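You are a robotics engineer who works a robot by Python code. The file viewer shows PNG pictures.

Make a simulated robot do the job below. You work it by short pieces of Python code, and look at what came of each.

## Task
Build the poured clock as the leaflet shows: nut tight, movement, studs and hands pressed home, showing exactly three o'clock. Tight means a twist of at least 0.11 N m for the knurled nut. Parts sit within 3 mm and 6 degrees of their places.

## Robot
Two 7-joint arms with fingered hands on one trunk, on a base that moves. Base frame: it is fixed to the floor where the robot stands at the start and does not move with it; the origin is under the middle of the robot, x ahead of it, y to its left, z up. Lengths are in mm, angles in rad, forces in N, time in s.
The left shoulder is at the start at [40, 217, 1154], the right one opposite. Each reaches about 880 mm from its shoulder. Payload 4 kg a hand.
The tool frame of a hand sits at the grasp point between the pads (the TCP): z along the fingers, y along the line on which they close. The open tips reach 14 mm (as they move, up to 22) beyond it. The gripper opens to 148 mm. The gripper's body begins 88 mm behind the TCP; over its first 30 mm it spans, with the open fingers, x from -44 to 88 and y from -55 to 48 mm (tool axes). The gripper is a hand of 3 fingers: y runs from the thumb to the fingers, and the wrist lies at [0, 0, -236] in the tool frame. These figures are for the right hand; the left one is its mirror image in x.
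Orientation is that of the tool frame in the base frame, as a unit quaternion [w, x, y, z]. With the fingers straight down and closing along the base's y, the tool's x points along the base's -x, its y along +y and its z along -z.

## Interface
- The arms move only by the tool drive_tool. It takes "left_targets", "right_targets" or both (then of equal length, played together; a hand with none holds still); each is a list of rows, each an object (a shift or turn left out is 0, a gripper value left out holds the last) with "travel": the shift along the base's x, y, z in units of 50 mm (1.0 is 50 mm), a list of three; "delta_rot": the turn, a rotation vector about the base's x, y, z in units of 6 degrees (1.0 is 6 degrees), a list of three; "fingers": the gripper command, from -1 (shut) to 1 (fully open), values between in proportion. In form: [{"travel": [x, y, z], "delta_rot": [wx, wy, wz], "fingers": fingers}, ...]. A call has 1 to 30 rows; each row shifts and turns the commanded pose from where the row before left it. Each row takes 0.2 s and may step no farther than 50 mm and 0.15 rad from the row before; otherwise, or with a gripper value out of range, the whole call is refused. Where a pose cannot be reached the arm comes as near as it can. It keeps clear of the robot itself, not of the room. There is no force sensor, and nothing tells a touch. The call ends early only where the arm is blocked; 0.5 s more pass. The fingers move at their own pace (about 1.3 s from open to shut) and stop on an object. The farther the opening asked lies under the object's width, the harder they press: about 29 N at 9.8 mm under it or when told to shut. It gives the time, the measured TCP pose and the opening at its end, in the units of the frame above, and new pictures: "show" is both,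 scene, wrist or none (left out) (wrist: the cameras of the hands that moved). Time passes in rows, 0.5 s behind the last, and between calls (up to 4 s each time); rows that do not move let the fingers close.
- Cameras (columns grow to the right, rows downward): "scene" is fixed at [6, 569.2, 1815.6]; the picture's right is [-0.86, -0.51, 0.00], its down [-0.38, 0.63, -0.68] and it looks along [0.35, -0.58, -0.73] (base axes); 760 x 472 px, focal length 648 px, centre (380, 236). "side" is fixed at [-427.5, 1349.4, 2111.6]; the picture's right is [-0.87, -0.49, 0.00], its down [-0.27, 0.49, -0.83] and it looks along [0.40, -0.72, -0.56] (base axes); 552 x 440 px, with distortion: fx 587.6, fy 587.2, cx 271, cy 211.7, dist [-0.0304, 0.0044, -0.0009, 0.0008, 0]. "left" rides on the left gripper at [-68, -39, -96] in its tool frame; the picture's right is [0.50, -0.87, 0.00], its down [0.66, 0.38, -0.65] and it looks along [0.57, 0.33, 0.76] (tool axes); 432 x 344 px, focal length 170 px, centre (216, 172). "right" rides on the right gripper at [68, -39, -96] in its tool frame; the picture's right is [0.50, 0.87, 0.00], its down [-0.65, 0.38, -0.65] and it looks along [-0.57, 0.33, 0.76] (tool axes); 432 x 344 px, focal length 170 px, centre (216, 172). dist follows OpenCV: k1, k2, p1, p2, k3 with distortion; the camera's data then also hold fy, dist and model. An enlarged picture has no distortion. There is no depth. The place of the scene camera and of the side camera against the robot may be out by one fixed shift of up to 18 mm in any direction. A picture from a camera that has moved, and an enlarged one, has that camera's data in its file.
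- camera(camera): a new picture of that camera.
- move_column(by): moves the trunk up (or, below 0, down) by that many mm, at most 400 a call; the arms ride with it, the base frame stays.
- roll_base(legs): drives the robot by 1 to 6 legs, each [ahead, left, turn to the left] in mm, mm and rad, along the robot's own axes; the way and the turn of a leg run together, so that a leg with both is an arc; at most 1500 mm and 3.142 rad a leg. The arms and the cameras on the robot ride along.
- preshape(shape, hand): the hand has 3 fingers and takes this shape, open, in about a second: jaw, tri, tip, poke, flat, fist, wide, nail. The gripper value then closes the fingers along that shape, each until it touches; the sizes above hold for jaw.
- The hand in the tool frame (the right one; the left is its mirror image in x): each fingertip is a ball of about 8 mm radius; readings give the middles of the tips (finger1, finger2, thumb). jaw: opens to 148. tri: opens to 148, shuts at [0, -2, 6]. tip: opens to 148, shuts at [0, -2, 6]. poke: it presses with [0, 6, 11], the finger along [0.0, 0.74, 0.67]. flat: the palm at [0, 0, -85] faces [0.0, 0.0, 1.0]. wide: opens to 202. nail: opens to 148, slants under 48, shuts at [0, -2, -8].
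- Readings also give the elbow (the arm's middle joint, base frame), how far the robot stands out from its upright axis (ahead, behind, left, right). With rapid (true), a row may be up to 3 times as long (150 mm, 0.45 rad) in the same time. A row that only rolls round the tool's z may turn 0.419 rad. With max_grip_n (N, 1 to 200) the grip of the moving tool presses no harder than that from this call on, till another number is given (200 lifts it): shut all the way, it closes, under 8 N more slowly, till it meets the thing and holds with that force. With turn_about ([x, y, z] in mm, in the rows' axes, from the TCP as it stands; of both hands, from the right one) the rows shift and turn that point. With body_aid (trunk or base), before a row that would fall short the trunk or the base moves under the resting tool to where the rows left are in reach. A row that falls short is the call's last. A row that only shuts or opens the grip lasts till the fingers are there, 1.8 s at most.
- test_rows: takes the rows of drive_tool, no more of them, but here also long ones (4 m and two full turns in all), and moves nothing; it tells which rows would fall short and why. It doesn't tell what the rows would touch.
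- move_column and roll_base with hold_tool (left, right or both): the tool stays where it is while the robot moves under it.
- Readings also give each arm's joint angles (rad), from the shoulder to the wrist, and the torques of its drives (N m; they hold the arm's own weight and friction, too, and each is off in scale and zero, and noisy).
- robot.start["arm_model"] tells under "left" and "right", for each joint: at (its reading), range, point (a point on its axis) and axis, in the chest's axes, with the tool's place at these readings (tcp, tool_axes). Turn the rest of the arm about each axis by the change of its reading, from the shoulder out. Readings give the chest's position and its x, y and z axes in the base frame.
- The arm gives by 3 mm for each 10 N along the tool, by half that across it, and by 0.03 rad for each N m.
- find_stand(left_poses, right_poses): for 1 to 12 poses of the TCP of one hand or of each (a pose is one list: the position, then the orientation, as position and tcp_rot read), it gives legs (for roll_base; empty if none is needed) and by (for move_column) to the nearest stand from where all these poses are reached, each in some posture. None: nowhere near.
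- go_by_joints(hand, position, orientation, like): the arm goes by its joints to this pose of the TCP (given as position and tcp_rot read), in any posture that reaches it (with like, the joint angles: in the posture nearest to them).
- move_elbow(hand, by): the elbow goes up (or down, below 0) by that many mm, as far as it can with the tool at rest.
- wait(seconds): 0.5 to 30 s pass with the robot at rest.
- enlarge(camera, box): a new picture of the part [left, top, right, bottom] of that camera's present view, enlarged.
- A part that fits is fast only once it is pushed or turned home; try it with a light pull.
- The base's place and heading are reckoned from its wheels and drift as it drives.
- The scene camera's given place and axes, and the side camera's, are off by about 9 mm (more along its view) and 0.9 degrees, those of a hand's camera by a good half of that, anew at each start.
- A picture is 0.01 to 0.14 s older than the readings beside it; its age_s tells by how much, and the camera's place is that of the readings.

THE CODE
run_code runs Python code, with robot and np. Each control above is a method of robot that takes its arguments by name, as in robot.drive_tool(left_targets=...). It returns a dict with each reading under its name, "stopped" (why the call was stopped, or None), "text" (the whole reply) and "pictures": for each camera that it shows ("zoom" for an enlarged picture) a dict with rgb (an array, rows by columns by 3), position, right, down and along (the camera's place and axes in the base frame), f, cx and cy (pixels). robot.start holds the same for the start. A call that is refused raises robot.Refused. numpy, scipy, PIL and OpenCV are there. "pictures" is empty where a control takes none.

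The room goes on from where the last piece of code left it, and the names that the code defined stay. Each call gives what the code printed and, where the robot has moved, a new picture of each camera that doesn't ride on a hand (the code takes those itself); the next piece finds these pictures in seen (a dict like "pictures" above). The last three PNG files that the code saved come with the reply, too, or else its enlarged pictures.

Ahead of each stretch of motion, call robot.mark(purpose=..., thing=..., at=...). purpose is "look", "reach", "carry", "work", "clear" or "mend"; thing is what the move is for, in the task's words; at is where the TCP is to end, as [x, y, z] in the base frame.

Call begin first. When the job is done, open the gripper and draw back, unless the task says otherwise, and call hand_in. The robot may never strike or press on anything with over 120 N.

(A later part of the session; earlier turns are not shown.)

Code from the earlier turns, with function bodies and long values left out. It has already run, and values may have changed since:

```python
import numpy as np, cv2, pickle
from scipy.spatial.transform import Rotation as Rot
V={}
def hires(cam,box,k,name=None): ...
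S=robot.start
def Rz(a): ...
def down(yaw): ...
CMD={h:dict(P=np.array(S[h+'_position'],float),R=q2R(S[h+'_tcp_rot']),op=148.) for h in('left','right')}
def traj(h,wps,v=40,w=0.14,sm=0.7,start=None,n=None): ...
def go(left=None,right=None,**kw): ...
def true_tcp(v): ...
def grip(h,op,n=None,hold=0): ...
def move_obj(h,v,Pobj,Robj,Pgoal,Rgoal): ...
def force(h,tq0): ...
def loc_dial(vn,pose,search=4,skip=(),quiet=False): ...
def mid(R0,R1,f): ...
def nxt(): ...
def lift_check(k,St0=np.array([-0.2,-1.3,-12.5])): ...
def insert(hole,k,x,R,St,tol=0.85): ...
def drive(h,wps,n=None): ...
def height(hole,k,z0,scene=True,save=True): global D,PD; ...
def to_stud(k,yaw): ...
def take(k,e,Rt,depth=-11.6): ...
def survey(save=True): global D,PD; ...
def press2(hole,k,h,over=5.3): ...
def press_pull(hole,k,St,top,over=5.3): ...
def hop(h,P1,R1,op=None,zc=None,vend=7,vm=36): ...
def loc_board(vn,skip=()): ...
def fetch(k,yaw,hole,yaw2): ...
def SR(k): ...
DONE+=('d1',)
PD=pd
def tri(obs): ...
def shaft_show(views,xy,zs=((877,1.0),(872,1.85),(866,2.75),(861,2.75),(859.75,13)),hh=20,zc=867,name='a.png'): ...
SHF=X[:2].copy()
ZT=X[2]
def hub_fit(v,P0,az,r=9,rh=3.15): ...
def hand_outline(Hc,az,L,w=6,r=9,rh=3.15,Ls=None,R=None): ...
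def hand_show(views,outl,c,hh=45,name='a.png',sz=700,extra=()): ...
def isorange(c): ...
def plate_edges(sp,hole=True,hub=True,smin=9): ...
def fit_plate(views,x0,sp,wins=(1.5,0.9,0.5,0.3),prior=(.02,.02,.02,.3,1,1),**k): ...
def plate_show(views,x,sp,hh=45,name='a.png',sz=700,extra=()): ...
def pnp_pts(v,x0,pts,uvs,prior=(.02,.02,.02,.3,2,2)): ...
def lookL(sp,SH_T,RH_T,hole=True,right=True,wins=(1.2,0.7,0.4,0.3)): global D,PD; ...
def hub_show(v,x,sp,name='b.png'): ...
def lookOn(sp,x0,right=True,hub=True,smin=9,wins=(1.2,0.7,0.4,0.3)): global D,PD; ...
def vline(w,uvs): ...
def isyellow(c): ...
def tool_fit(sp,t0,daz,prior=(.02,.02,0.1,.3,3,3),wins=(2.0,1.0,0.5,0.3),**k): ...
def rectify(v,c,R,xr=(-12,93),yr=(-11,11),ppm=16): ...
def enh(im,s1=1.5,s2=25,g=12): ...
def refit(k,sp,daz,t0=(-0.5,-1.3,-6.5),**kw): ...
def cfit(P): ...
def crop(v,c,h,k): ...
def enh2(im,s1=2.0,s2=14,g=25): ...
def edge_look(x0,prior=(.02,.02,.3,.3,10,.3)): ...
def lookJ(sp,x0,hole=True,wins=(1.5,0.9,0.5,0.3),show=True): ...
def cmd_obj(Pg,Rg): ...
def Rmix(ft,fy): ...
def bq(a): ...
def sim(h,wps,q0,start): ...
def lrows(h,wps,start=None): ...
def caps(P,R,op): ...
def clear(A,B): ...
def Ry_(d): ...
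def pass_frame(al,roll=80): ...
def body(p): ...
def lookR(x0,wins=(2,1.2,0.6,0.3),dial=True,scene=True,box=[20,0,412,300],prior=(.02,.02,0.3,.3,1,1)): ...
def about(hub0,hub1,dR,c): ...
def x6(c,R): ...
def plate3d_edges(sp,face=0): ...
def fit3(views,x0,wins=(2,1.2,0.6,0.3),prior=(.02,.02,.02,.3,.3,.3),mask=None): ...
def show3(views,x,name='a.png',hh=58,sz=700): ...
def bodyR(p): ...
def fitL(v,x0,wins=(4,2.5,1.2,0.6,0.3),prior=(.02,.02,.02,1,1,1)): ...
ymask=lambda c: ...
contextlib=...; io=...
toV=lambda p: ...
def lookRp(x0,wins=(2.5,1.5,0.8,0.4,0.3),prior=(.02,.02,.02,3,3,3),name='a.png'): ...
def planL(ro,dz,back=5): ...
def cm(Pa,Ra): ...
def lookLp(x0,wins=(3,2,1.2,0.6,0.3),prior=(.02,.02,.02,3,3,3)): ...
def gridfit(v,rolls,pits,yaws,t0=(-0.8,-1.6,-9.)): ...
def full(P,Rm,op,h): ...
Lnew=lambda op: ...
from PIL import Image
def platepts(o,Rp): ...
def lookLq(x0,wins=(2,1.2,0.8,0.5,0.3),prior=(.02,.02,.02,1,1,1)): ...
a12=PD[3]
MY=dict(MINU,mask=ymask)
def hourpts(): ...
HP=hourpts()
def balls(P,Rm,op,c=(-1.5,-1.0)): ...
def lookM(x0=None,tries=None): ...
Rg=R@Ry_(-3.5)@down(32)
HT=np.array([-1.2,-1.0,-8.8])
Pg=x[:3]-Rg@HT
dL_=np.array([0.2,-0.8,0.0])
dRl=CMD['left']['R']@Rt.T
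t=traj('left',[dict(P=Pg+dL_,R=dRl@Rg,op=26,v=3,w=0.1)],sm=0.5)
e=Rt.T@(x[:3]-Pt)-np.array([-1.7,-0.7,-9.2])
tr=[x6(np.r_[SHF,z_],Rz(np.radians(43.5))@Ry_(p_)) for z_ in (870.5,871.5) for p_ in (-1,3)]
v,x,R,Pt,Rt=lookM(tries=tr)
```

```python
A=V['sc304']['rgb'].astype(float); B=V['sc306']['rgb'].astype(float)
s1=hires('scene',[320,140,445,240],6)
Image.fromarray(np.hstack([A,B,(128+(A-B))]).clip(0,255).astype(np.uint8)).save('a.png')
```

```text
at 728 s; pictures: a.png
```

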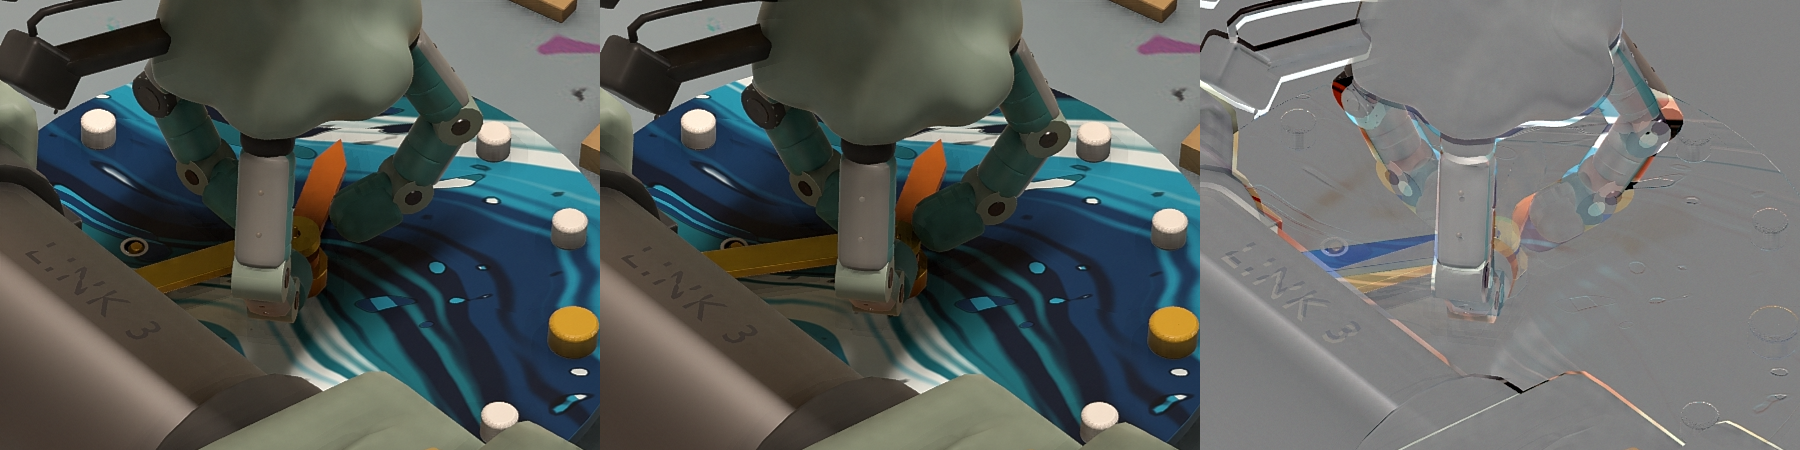

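```python
def lookS(tries,show=True,new=True):
    """plate on the shaft: hole tied to the shaft, both views from the start"""
    global _vs
    if new:
        i=nxt(); v=hires('left',[20,0,412,270],5,'l%d'%i); s=hires('scene',[335,140,435,215],6,'sc%d'%i); loc_dial('l%d'%i,PD,skip=DONE); _vs=(v,s)
    v,s=_vs; Pt,Rt=true_tcp(v); best=None
    for x0 in tries:
        with contextlib.redirect_stdout(io.StringIO()) as so:
            x,R=fit_plate([v,s],x0,MY,wins=(1.5,0.9,0.5,0.3),prior=(1,1,0.05,.3,1,1),smin=15)
        L=so.getvalue().splitlines()[-1]; nn=sum(eval('['+L.split(' n [')[1].split(']')[0]+']')); med=float(L.split('med')[1]); print(L)
        if best is None or (med+0.02)/nn**3<best[0]: best=((med+0.02)/nn**3,x,R)
    _,x,R=best
    print('cmd-true',CMD['left']['P']-Pt,'hub-shaft',x[:2]-SHF,'z %.2f'%x[2],'angle from 12: %.2f'%((np.degrees(PD[3]-x[3])+180)%360-180),'in tool',Rt.T@(x[:3]-Pt),'rpy',Rot.from_matrix(down(30)@Rt.T@R).as_euler('xyz',degrees=True))
    if show: hub_show(v,x,MY); plate_show([v,s],x,MY,hh=48,extra=[(np.r_[SHF,ZT],1.0)])
    return v,x,R,Pt,Rt
tr=[x6(np.r_[SHF,z_],Rz(np.radians(44))@Ry_(p_)) for z_ in (870.5,871.5,872.3) for p_ in (-2,0.5)]
v,x,R,Pt,Rt=lookS(tr)
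```

```text
l307 n 21 med 0.09 max 1.28 e [ 1.34 -1.73 -0.76  0.31 -0.9   2.16]
pos [ 496.18 -321.14  872.28] yaw 43.2 tilt deg [0.97 0.68] n [91, 46] med 0.066
pos [ 496.37 -320.2   870.91] yaw 42.9 tilt deg [-17.22 -15.51] n [46, 49] med 0.039
pos [ 496.18 -321.14  872.27] yaw 43.2 tilt deg [0.95 0.64] n [91, 46] med 0.070
pos [ 496.18 -321.13  872.29] yaw 43.2 tilt deg [0.99 0.7 ] n [90, 47] med 0.064
pos [ 496.18 -321.14  872.28] yaw 43.2 tilt deg [0.98 0.69] n [91, 46] med 0.066
pos [ 496.18 -321.14  872.28] yaw 43.2 tilt deg [0.98 0.68] n [91, 47] med 0.062
cmd-true [ 0.72  0.01 -0.57] hub-shaft [-0.52 -0.  ] z 872.28 angle from 12: -28.95 in tool [-1.45 -0.94 -8.05] rpy [ 2.59 -3.69 -6.91]
at 728 s; pictures: b.png, a.png
```

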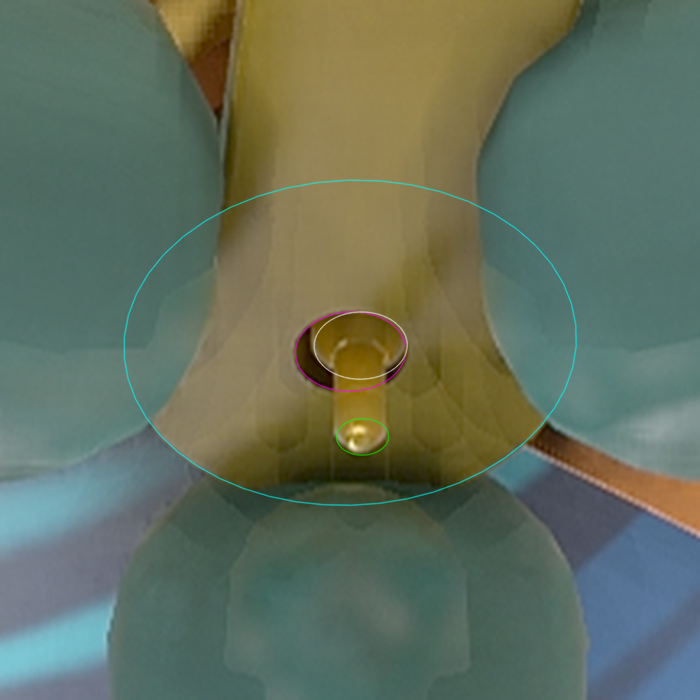

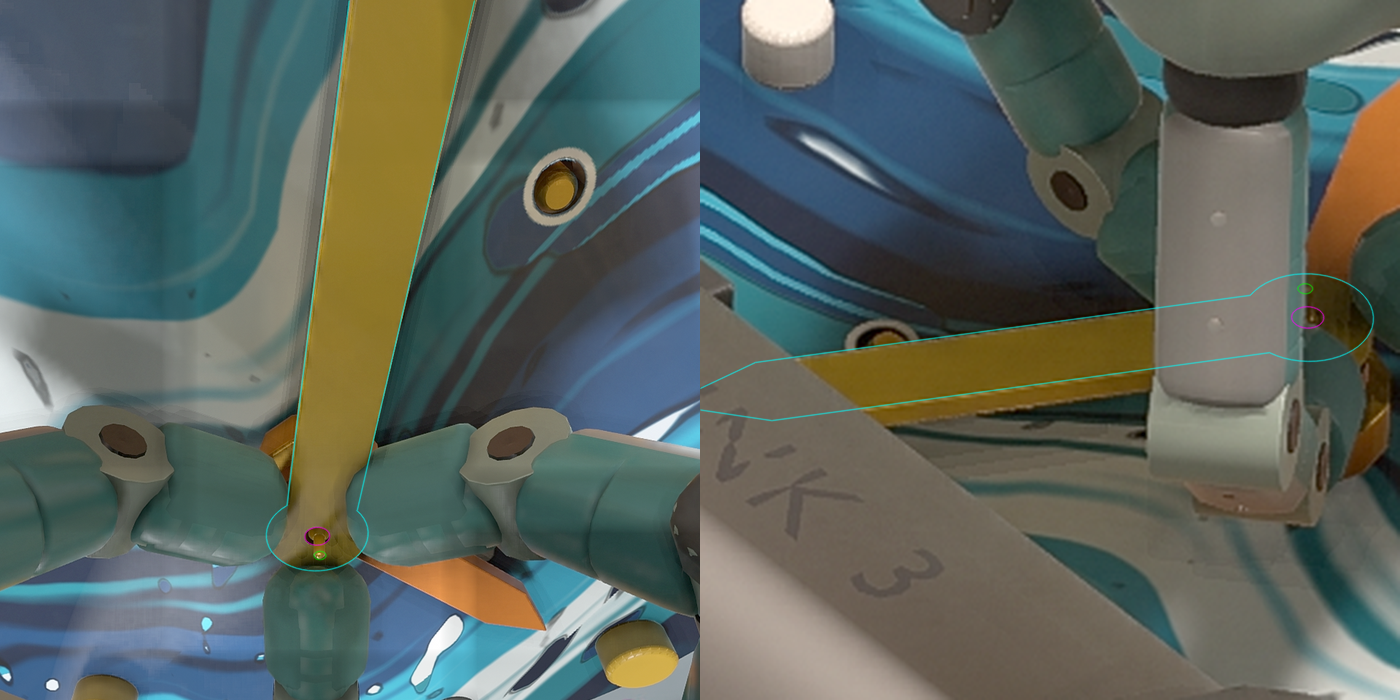

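```python
Pg=np.r_[SHF,872.2]+[0.15,0,0]
g=move_obj('left',v,x[:3],R,Pg,Rz(a12)); c=CMD['left']
robot.mark(purpose='work',thing='minute hand',at=g['P'].tolist())
loc=c['R'].T@(x[:3]-Pt)
ws=[]
for u in (0.08,0.22,0.4,0.6,0.78,0.92,1.0):
    Rm_=mid(c['R'],g['R'],u); hub=(c['P']+c['R']@loc)+min(1,u*3)*((g['P']+g['R']@loc)-(c['P']+c['R']@loc))
    ws.append(dict(P=hub-Rm_@loc,R=Rm_,op=0))
go(left=ws)
tr=[x6(np.r_[SHF,z_],Rz(a12+np.radians(a_))) for z_ in (871,872.3) for a_ in (-1.5,0,1.5)]
v,x,R,Pt,Rt=lookS(tr); print(S['left_opening'])
```

```text
l308 n 18 med 0.07 max 0.31 e [ 1.03 -1.12  0.16 -0.18 -3.5   1.5 ]
pos [ 496.6  -321.16  871.18] yaw 14.4 tilt deg [ 0.66 -0.01] n [41, 10] med 0.035
pos [ 496.69 -321.12  871.31] yaw 15.6 tilt deg [ 1.33 -0.98] n [40, 13] med 0.059
pos [ 496.72 -321.09  871.33] yaw 16.5 tilt deg [ 2.34 -1.33] n [38, 13] med 0.051
pos [ 496.65 -321.14  871.24] yaw 12.8 tilt deg [0.59 0.28] n [40, 11] med 0.042
pos [ 496.6  -321.17  871.17] yaw 13.7 tilt deg [0.56 0.53] n [39, 10] med 0.039
pos [ 496.75 -321.09  871.34] yaw 16.8 tilt deg [ 2.78 -1.41] n [40, 12] med 0.048
cmd-true [ 1.08 -1.   -0.54] hub-shaft [-0.11 -0.03] z 871.18 angle from 12: -0.14 in tool [-0.77 -1.66 -7.02] rpy [ 3.1  -4.05 -7.  ]
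14.1
at 730 s; pictures: scene, side, b.png, a.png
```

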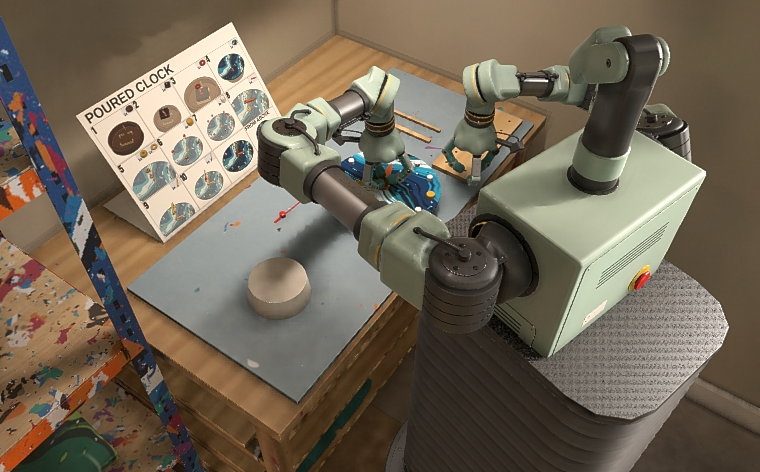

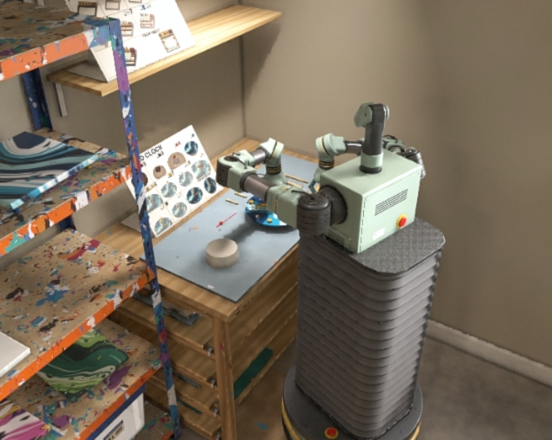

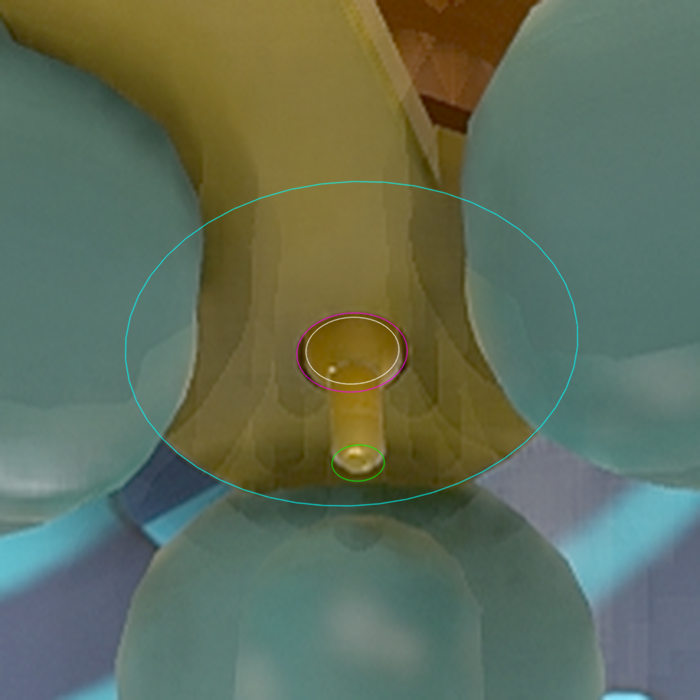

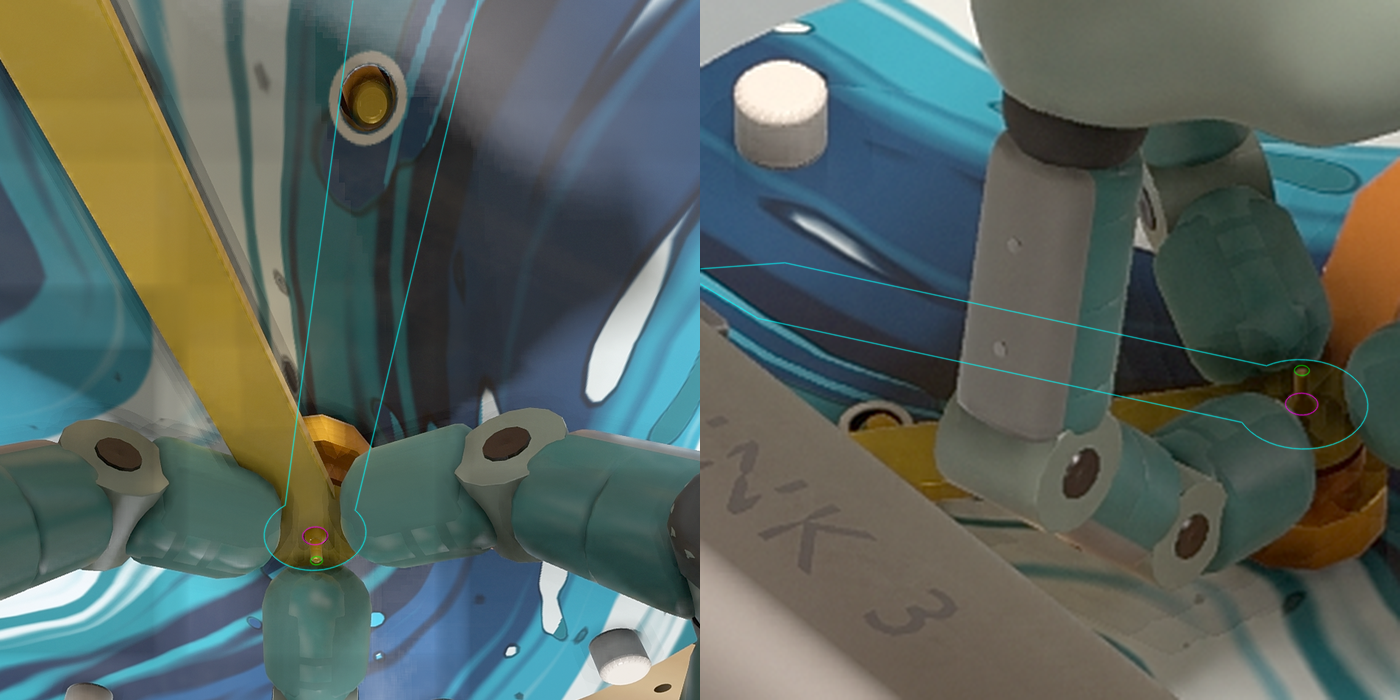

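```python
tr=[x6(np.r_[SHF,z_],Rz(np.radians(a_))) for z_ in (870.4,871.2) for a_ in (40,42,44)]
v,x,R,Pt,Rt=lookS(tr,new=False); print(S['left_opening'],S['left_fingertips'])
vr=hires('right',[0,0,432,344],2); Image.fromarray(vr['rgb']).save('c.png')
```

```text
pos [ 496.62 -321.17  871.24] yaw 41.9 tilt deg [1.58 1.62] n [71, 23] med 0.063
pos [ 497.54 -321.42  871.57] yaw 42.6 tilt deg [8.92 7.72] n [79, 29] med 0.057
pos [ 496.84 -321.11  871.34] yaw 42.6 tilt deg [-0.41  0.  ] n [101, 23] med 0.056
pos [ 496.6  -321.18  871.18] yaw 41.7 tilt deg [1.37 0.03] n [73, 16] med 0.059
pos [ 496.72 -321.14  871.34] yaw 42.0 tilt deg [2.69 2.62] n [67, 26] med 0.078
pos [ 496.85 -321.1   871.36] yaw 42.6 tilt deg [-0.43 -0.01] n [101, 21] med 0.056
cmd-true [ 1.08 -1.   -0.54] hub-shaft [0.13 0.03] z 871.34 angle from 12: -28.40 in tool [-0.95 -1.81 -7.19] rpy [ 0.04 -4.3  21.33]
14.1 [[-11.8, 7.5, -7.9], [13.2, 5.6, -8.9], [0.3, -15.3, -7.8]]
at 730 s; pictures: b.png, a.png, c.png
```

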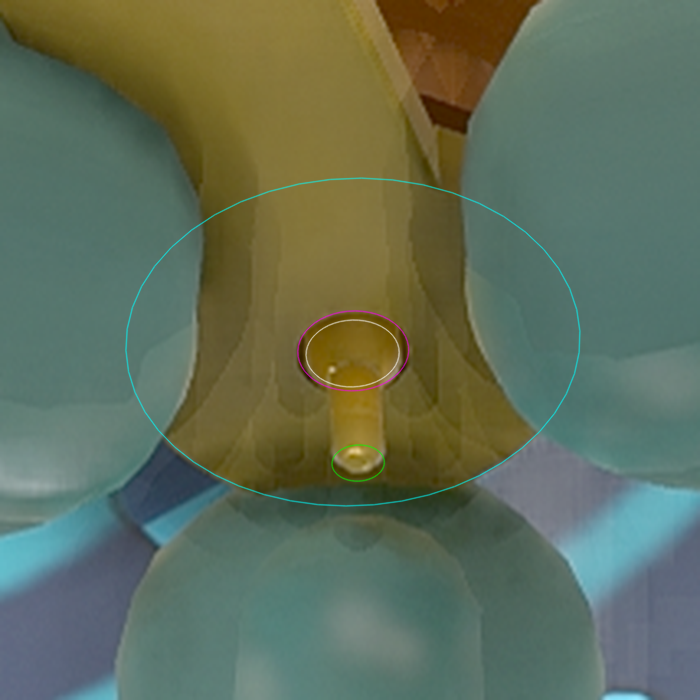

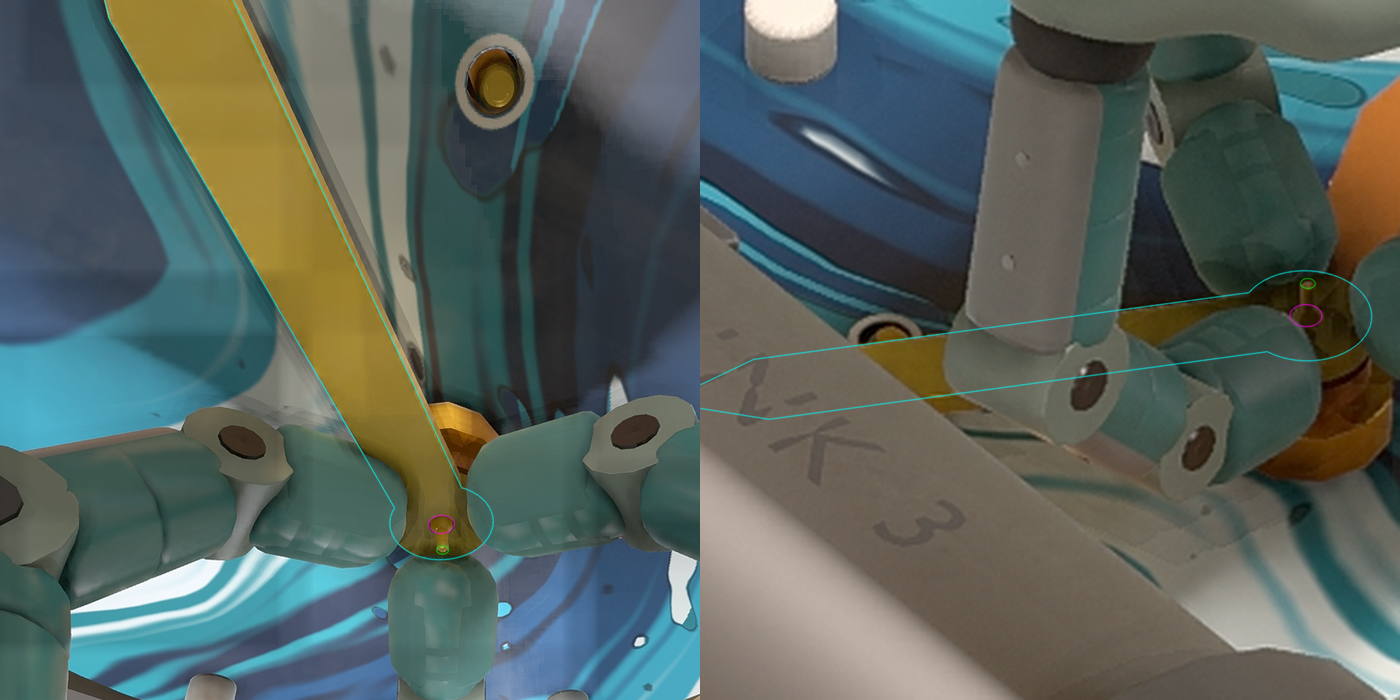

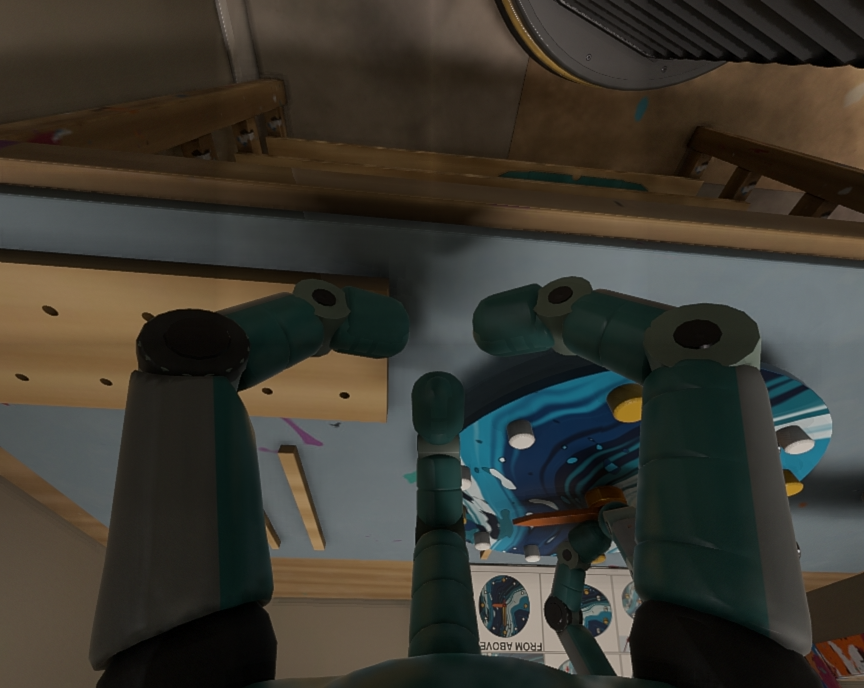

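```python
aB=np.radians(42.6); xC=x6(np.r_[SHF,871.3],Rz(aB))
def tool_for(ab,yaw=34,tilt=5):
    Rv=Rz(ab)@down(yaw); th=ab+np.radians(yaw+270); e=np.array([np.cos(th),np.sin(th),0])
    return Rot.from_rotvec(np.cross(e,[0,0,1.])*np.radians(tilt)).as_matrix()@Rv
Rg=tool_for(aB); HT=np.array([-1.3,-1.0,-11.2]); Pg=xC[:3]-Rg@HT
print('ball h',balls(Pg,Rg,14)[0][:,2]-871.3,clear(balls(Pg,Rg,14),HP),clear(balls(Pg,Rg,25),HP))
dRl=CMD['left']['R']@Rt.T; print(np.degrees(Rot.from_matrix(dRl).as_rotvec()))
dL_=np.array([0.2,-0.3,-0.6])
robot.mark(purpose='mend',thing='minute hand',at=(Pg+dL_).tolist())
grip('left',27)
c=CMD['left']; loc=HT
ws=[]
hub0=c['P']+c['R']@np.array([-1.3,-1.0,-7.5])
for u,uz in ((0.2,0),(0.5,0.05),(0.8,0.3),(1.0,0.7),(1.0,1.0)):
    Rm_=mid(c['R'],Rg,u); ht=np.array([-1.3,-1.0,-7.5+uz*(HT[2]+7.5)]); hub=hub0+u*(xC[:3]+dL_-hub0)
    ws.append(dict(P=hub-Rm_@ht,R=Rm_,op=26))
go(left=ws)
v,x,R,Pt,Rt=lookS([xC]); print(S['left_opening'])
```

```text
ball h [-1.15 -1.15  0.81] -0.5032543648631487 4.112207491870572
[ 0.1   0.05 -0.26]
l309 n 21 med 0.08 max 0.60 e [ 0.5  -0.95  0.4   2.35 -0.66  2.85]
pos [ 496.56 -321.24  871.32] yaw 43.0 tilt deg [-0.1  -0.03] n [123, 31] med 0.054
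cmd-true [ 0.49 -1.01 -0.06] hub-shaft [-0.14 -0.11] z 871.32 angle from 12: -28.83 in tool [ -0.57  -1.39 -11.72] rpy [ 4.05  3.   -3.5 ]
26.1
at 732 s; pictures: scene, side, b.png, a.png
```

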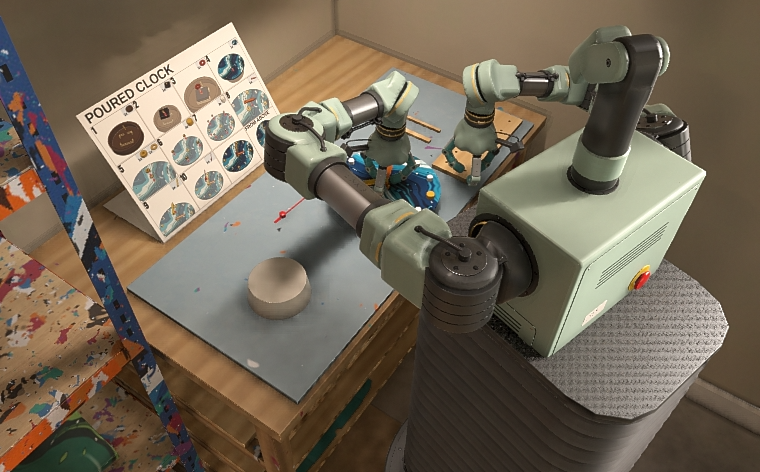

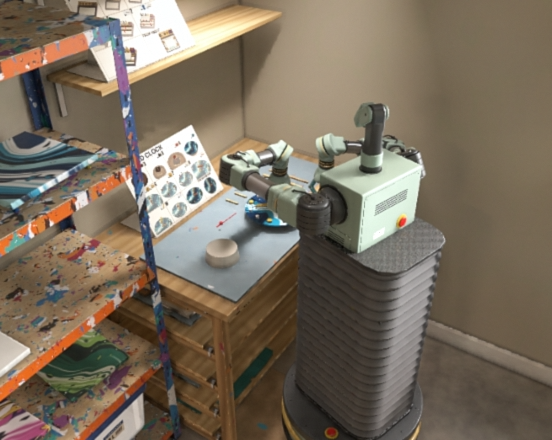

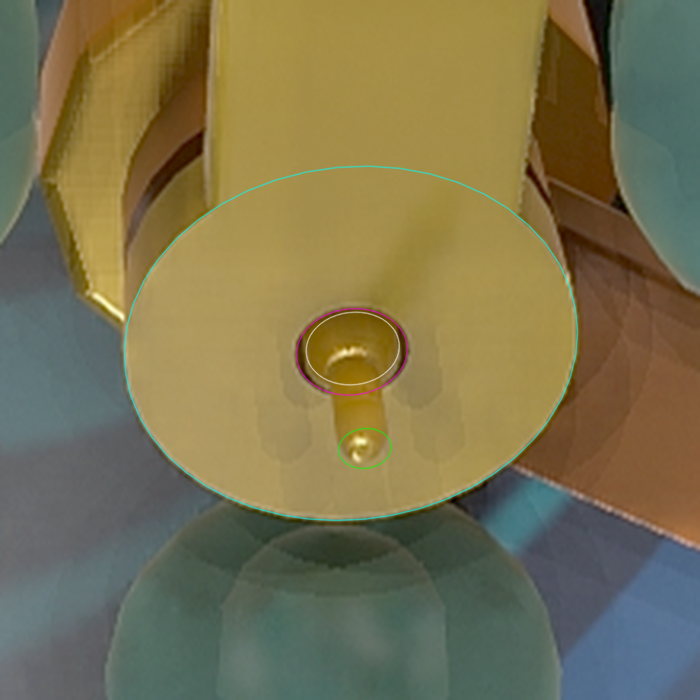

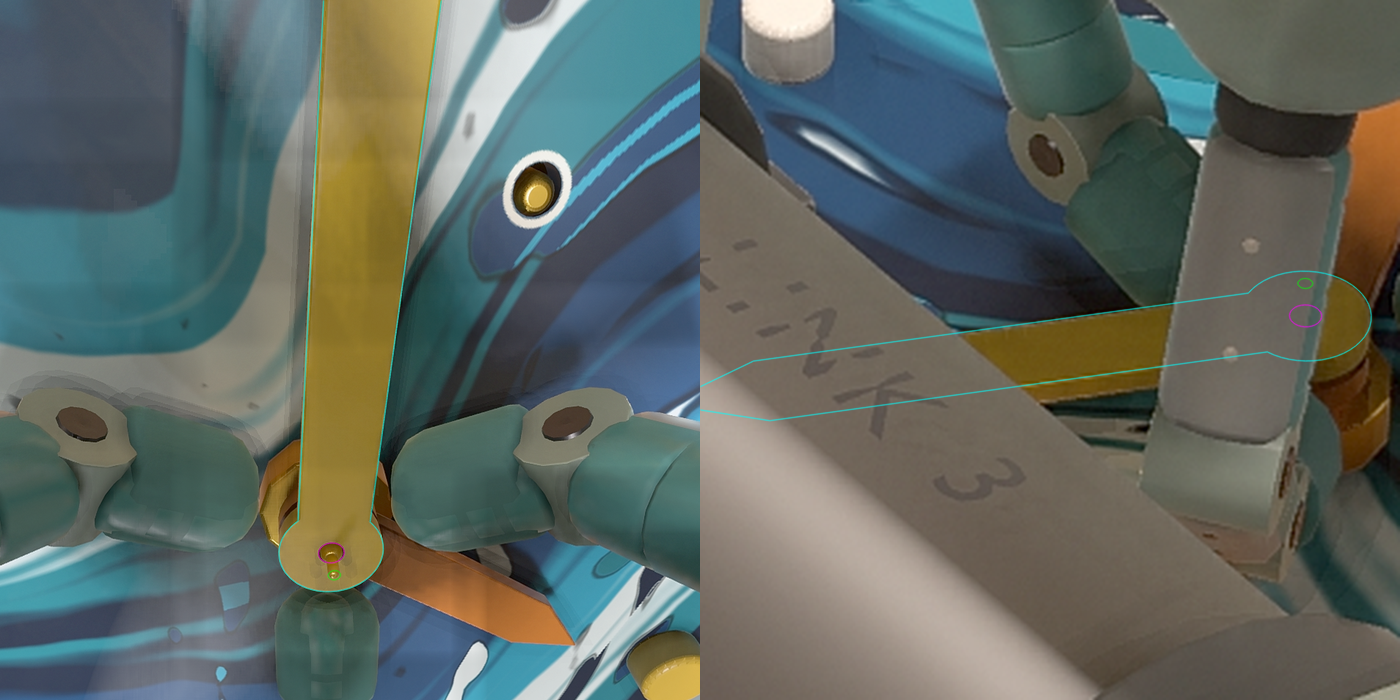

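```python
e=Rt.T@(x[:3]-Pt)-np.array([-1.4,-0.8,-11.4]); print(e)
drive('left',[dict(P=CMD['left']['P']+Rt@e,R=CMD['left']['R'],op=22)])
grip('left',0,n=7,hold=1); print(S['left_opening'])
tq0=np.array(S['left_joint torques']); sA=hires('scene',[320,140,445,240],6)
v,x,R,Pt,Rt=lookS([xC],show=False)
c=CMD['left']
go(left=[dict(P=c['P']+[0,0,z_],R=c['R'],op=0) for z_ in (1.2,2.5)])
print(force('left',tq0),S['left_opening'])
v,x,R,Pt,Rt=lookS([xC,x6(np.r_[SHF,873],Rz(aB))])
sB=hires('scene',[320,140,445,240],6)
Image.fromarray(np.hstack([sB['rgb'],(128+(sA['rgb'].astype(float)-sB['rgb'])).clip(0,255).astype(np.uint8)])).save('c.png')
```

```text
[ 0.83 -0.59 -0.32]
14.5
l310 n 22 med 0.09 max 1.56 e [ 1.37 -1.16  0.06  0.64 -1.73 -0.62]
pos [ 496.62 -321.23  871.35] yaw 43.0 tilt deg [0.2  0.13] n [110, 31] med 0.055
cmd-true [ 0.45 -1.1   0.66] hub-shaft [-0.08 -0.1 ] z 871.35 angle from 12: -28.76 in tool [ -1.32  -0.89 -12.16] rpy [ 4.33  2.82 -3.45]
[ 0.73 -0.56 -4.52] 14.5
l311 n 22 med 0.06 max 1.34 e [ 1.43 -1.15 -0.12  0.19 -0.88 -0.86]
pos [ 496.67 -321.19  871.37] yaw 42.9 tilt deg [-0.35 -0.03] n [107, 31] med 0.058
pos [ 496.67 -321.19  871.37] yaw 42.9 tilt deg [-0.22  0.04] n [107, 29] med 0.055
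cmd-true [ 0.42 -1.12  2.89] hub-shaft [-0.03 -0.05] z 871.37 angle from 12: -28.72 in tool [ -1.35  -0.86 -11.91] rpy [ 3.77  3.03 -3.48]
at 735 s; pictures: scene, side, b.png, a.png, c.png
```

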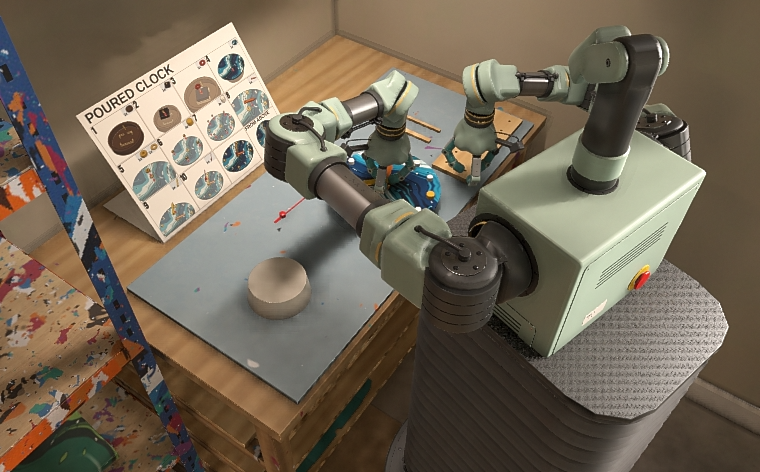

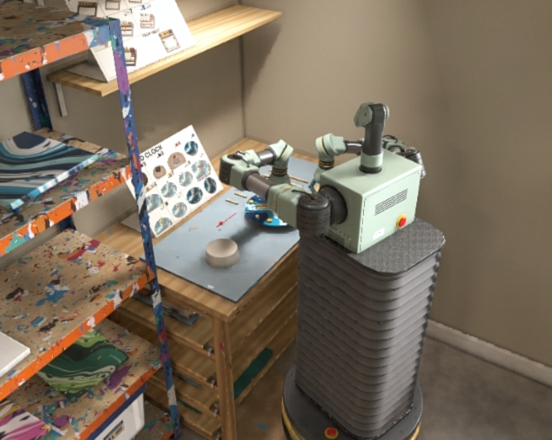

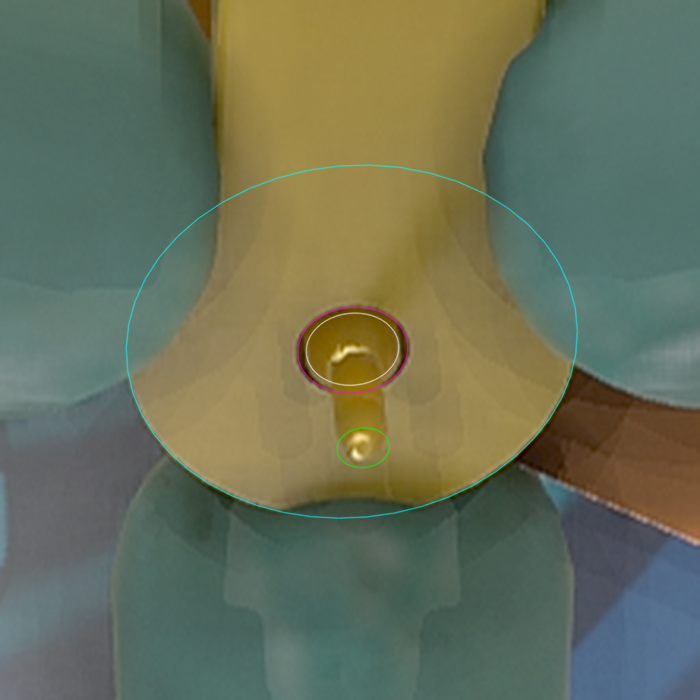

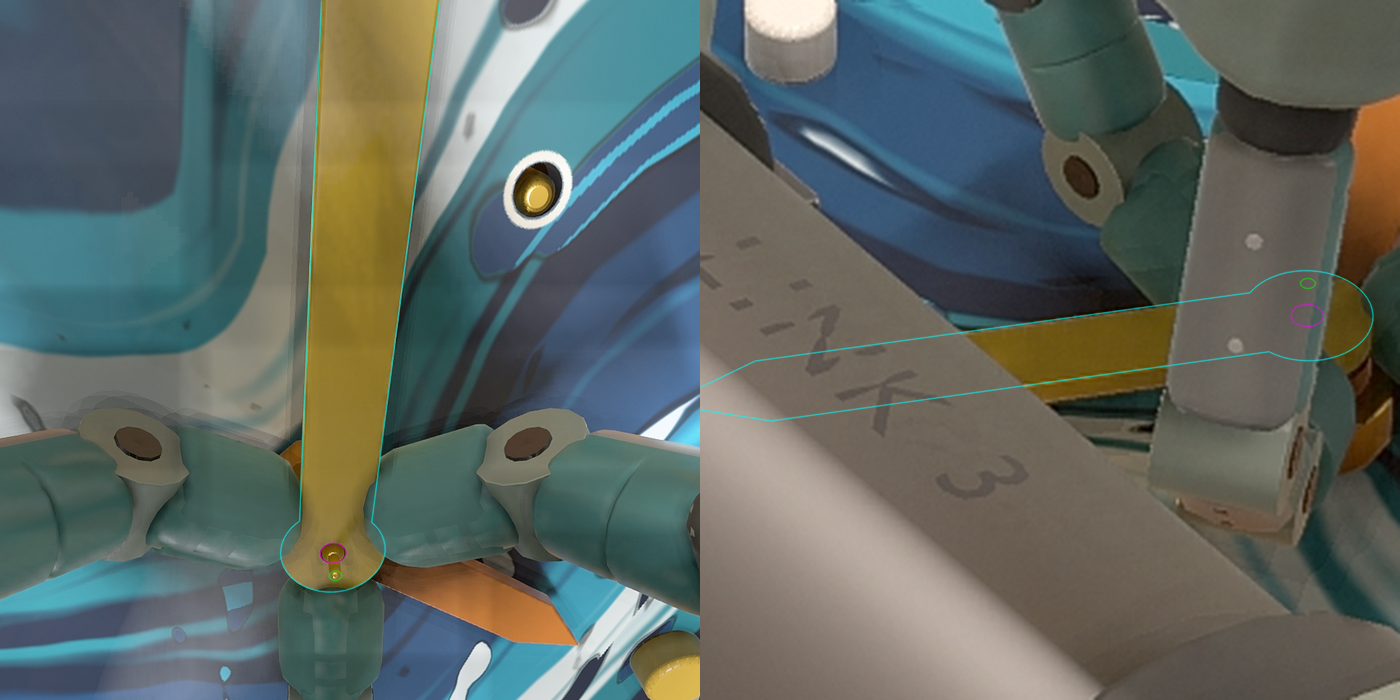

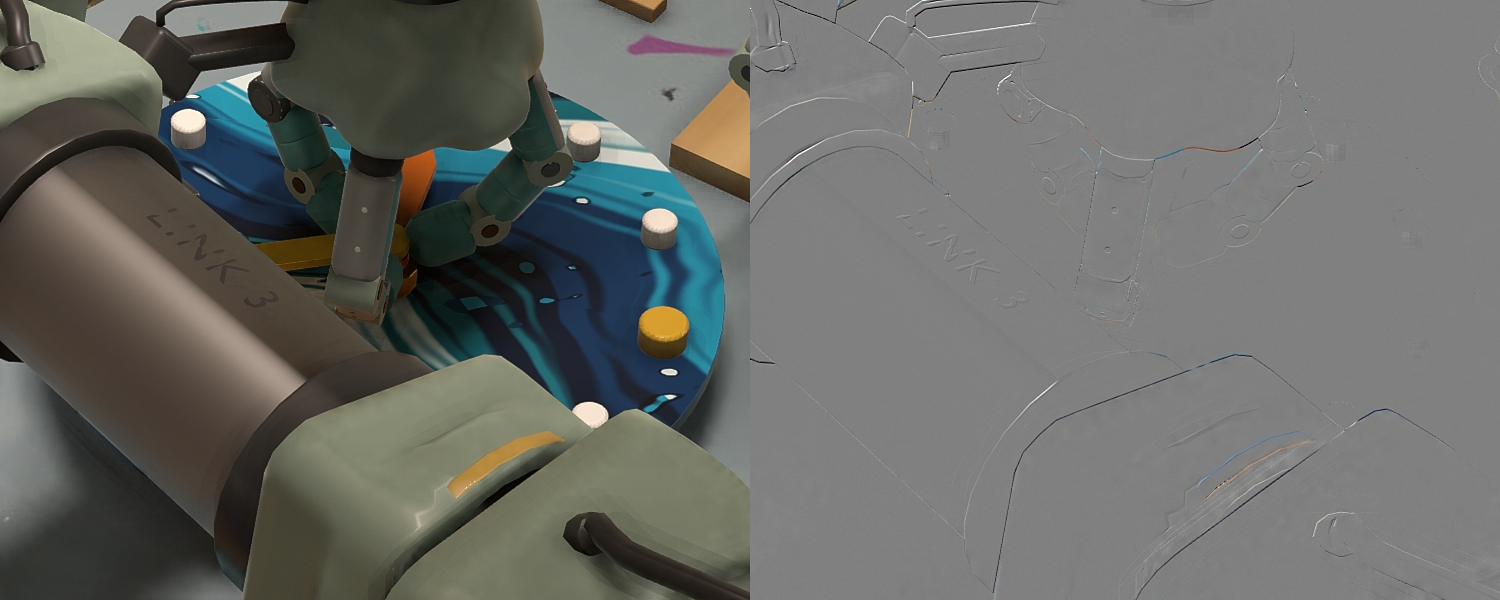

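```python
def pullstep(dz):
    c=CMD['left']
    go(left=[dict(P=c['P']+[0,0,z_],R=c['R'],op=0) for z_ in (dz/2,dz)])
    print(force('left',tq0),S['left_opening'])
    out=lookS([xC,x6(np.r_[SHF,873],Rz(aB)),x6(np.r_[SHF,875],Rz(aB))])
    sB=hires('scene',[320,140,445,240],6)
    Image.fromarray(np.hstack([sB['rgb'],(128+(sA['rgb'].astype(float)-sB['rgb'])).clip(0,255).astype(np.uint8)])).save('c.png')
    return out
v,x,R,Pt,Rt=pullstep(2.0)
```

```text
[ 0.78 -0.78 -6.69] 14.0
l312 n 22 med 0.06 max 1.48 e [ 0.36 -0.92 -0.32  2.59 -1.48 -1.21]
pos [ 496.67 -321.21  871.28] yaw 42.9 tilt deg [-0.17 -0.02] n [104, 26] med 0.057
pos [ 496.67 -321.23  871.28] yaw 42.9 tilt deg [0.02 0.04] n [104, 30] med 0.056
pos [ 496.43 -320.87  875.7 ] yaw 42.9 tilt deg [8.75 8.49] n [70, 7] med 0.058
cmd-true [ 0.53 -1.09  2.88] hub-shaft [-0.03 -0.09] z 871.28 angle from 12: -28.71 in tool [-1.36 -0.81 -9.8 ] rpy [ 4.15  2.83 -3.48]
at 736 s; pictures: scene, side, b.png, a.png, c.png
```

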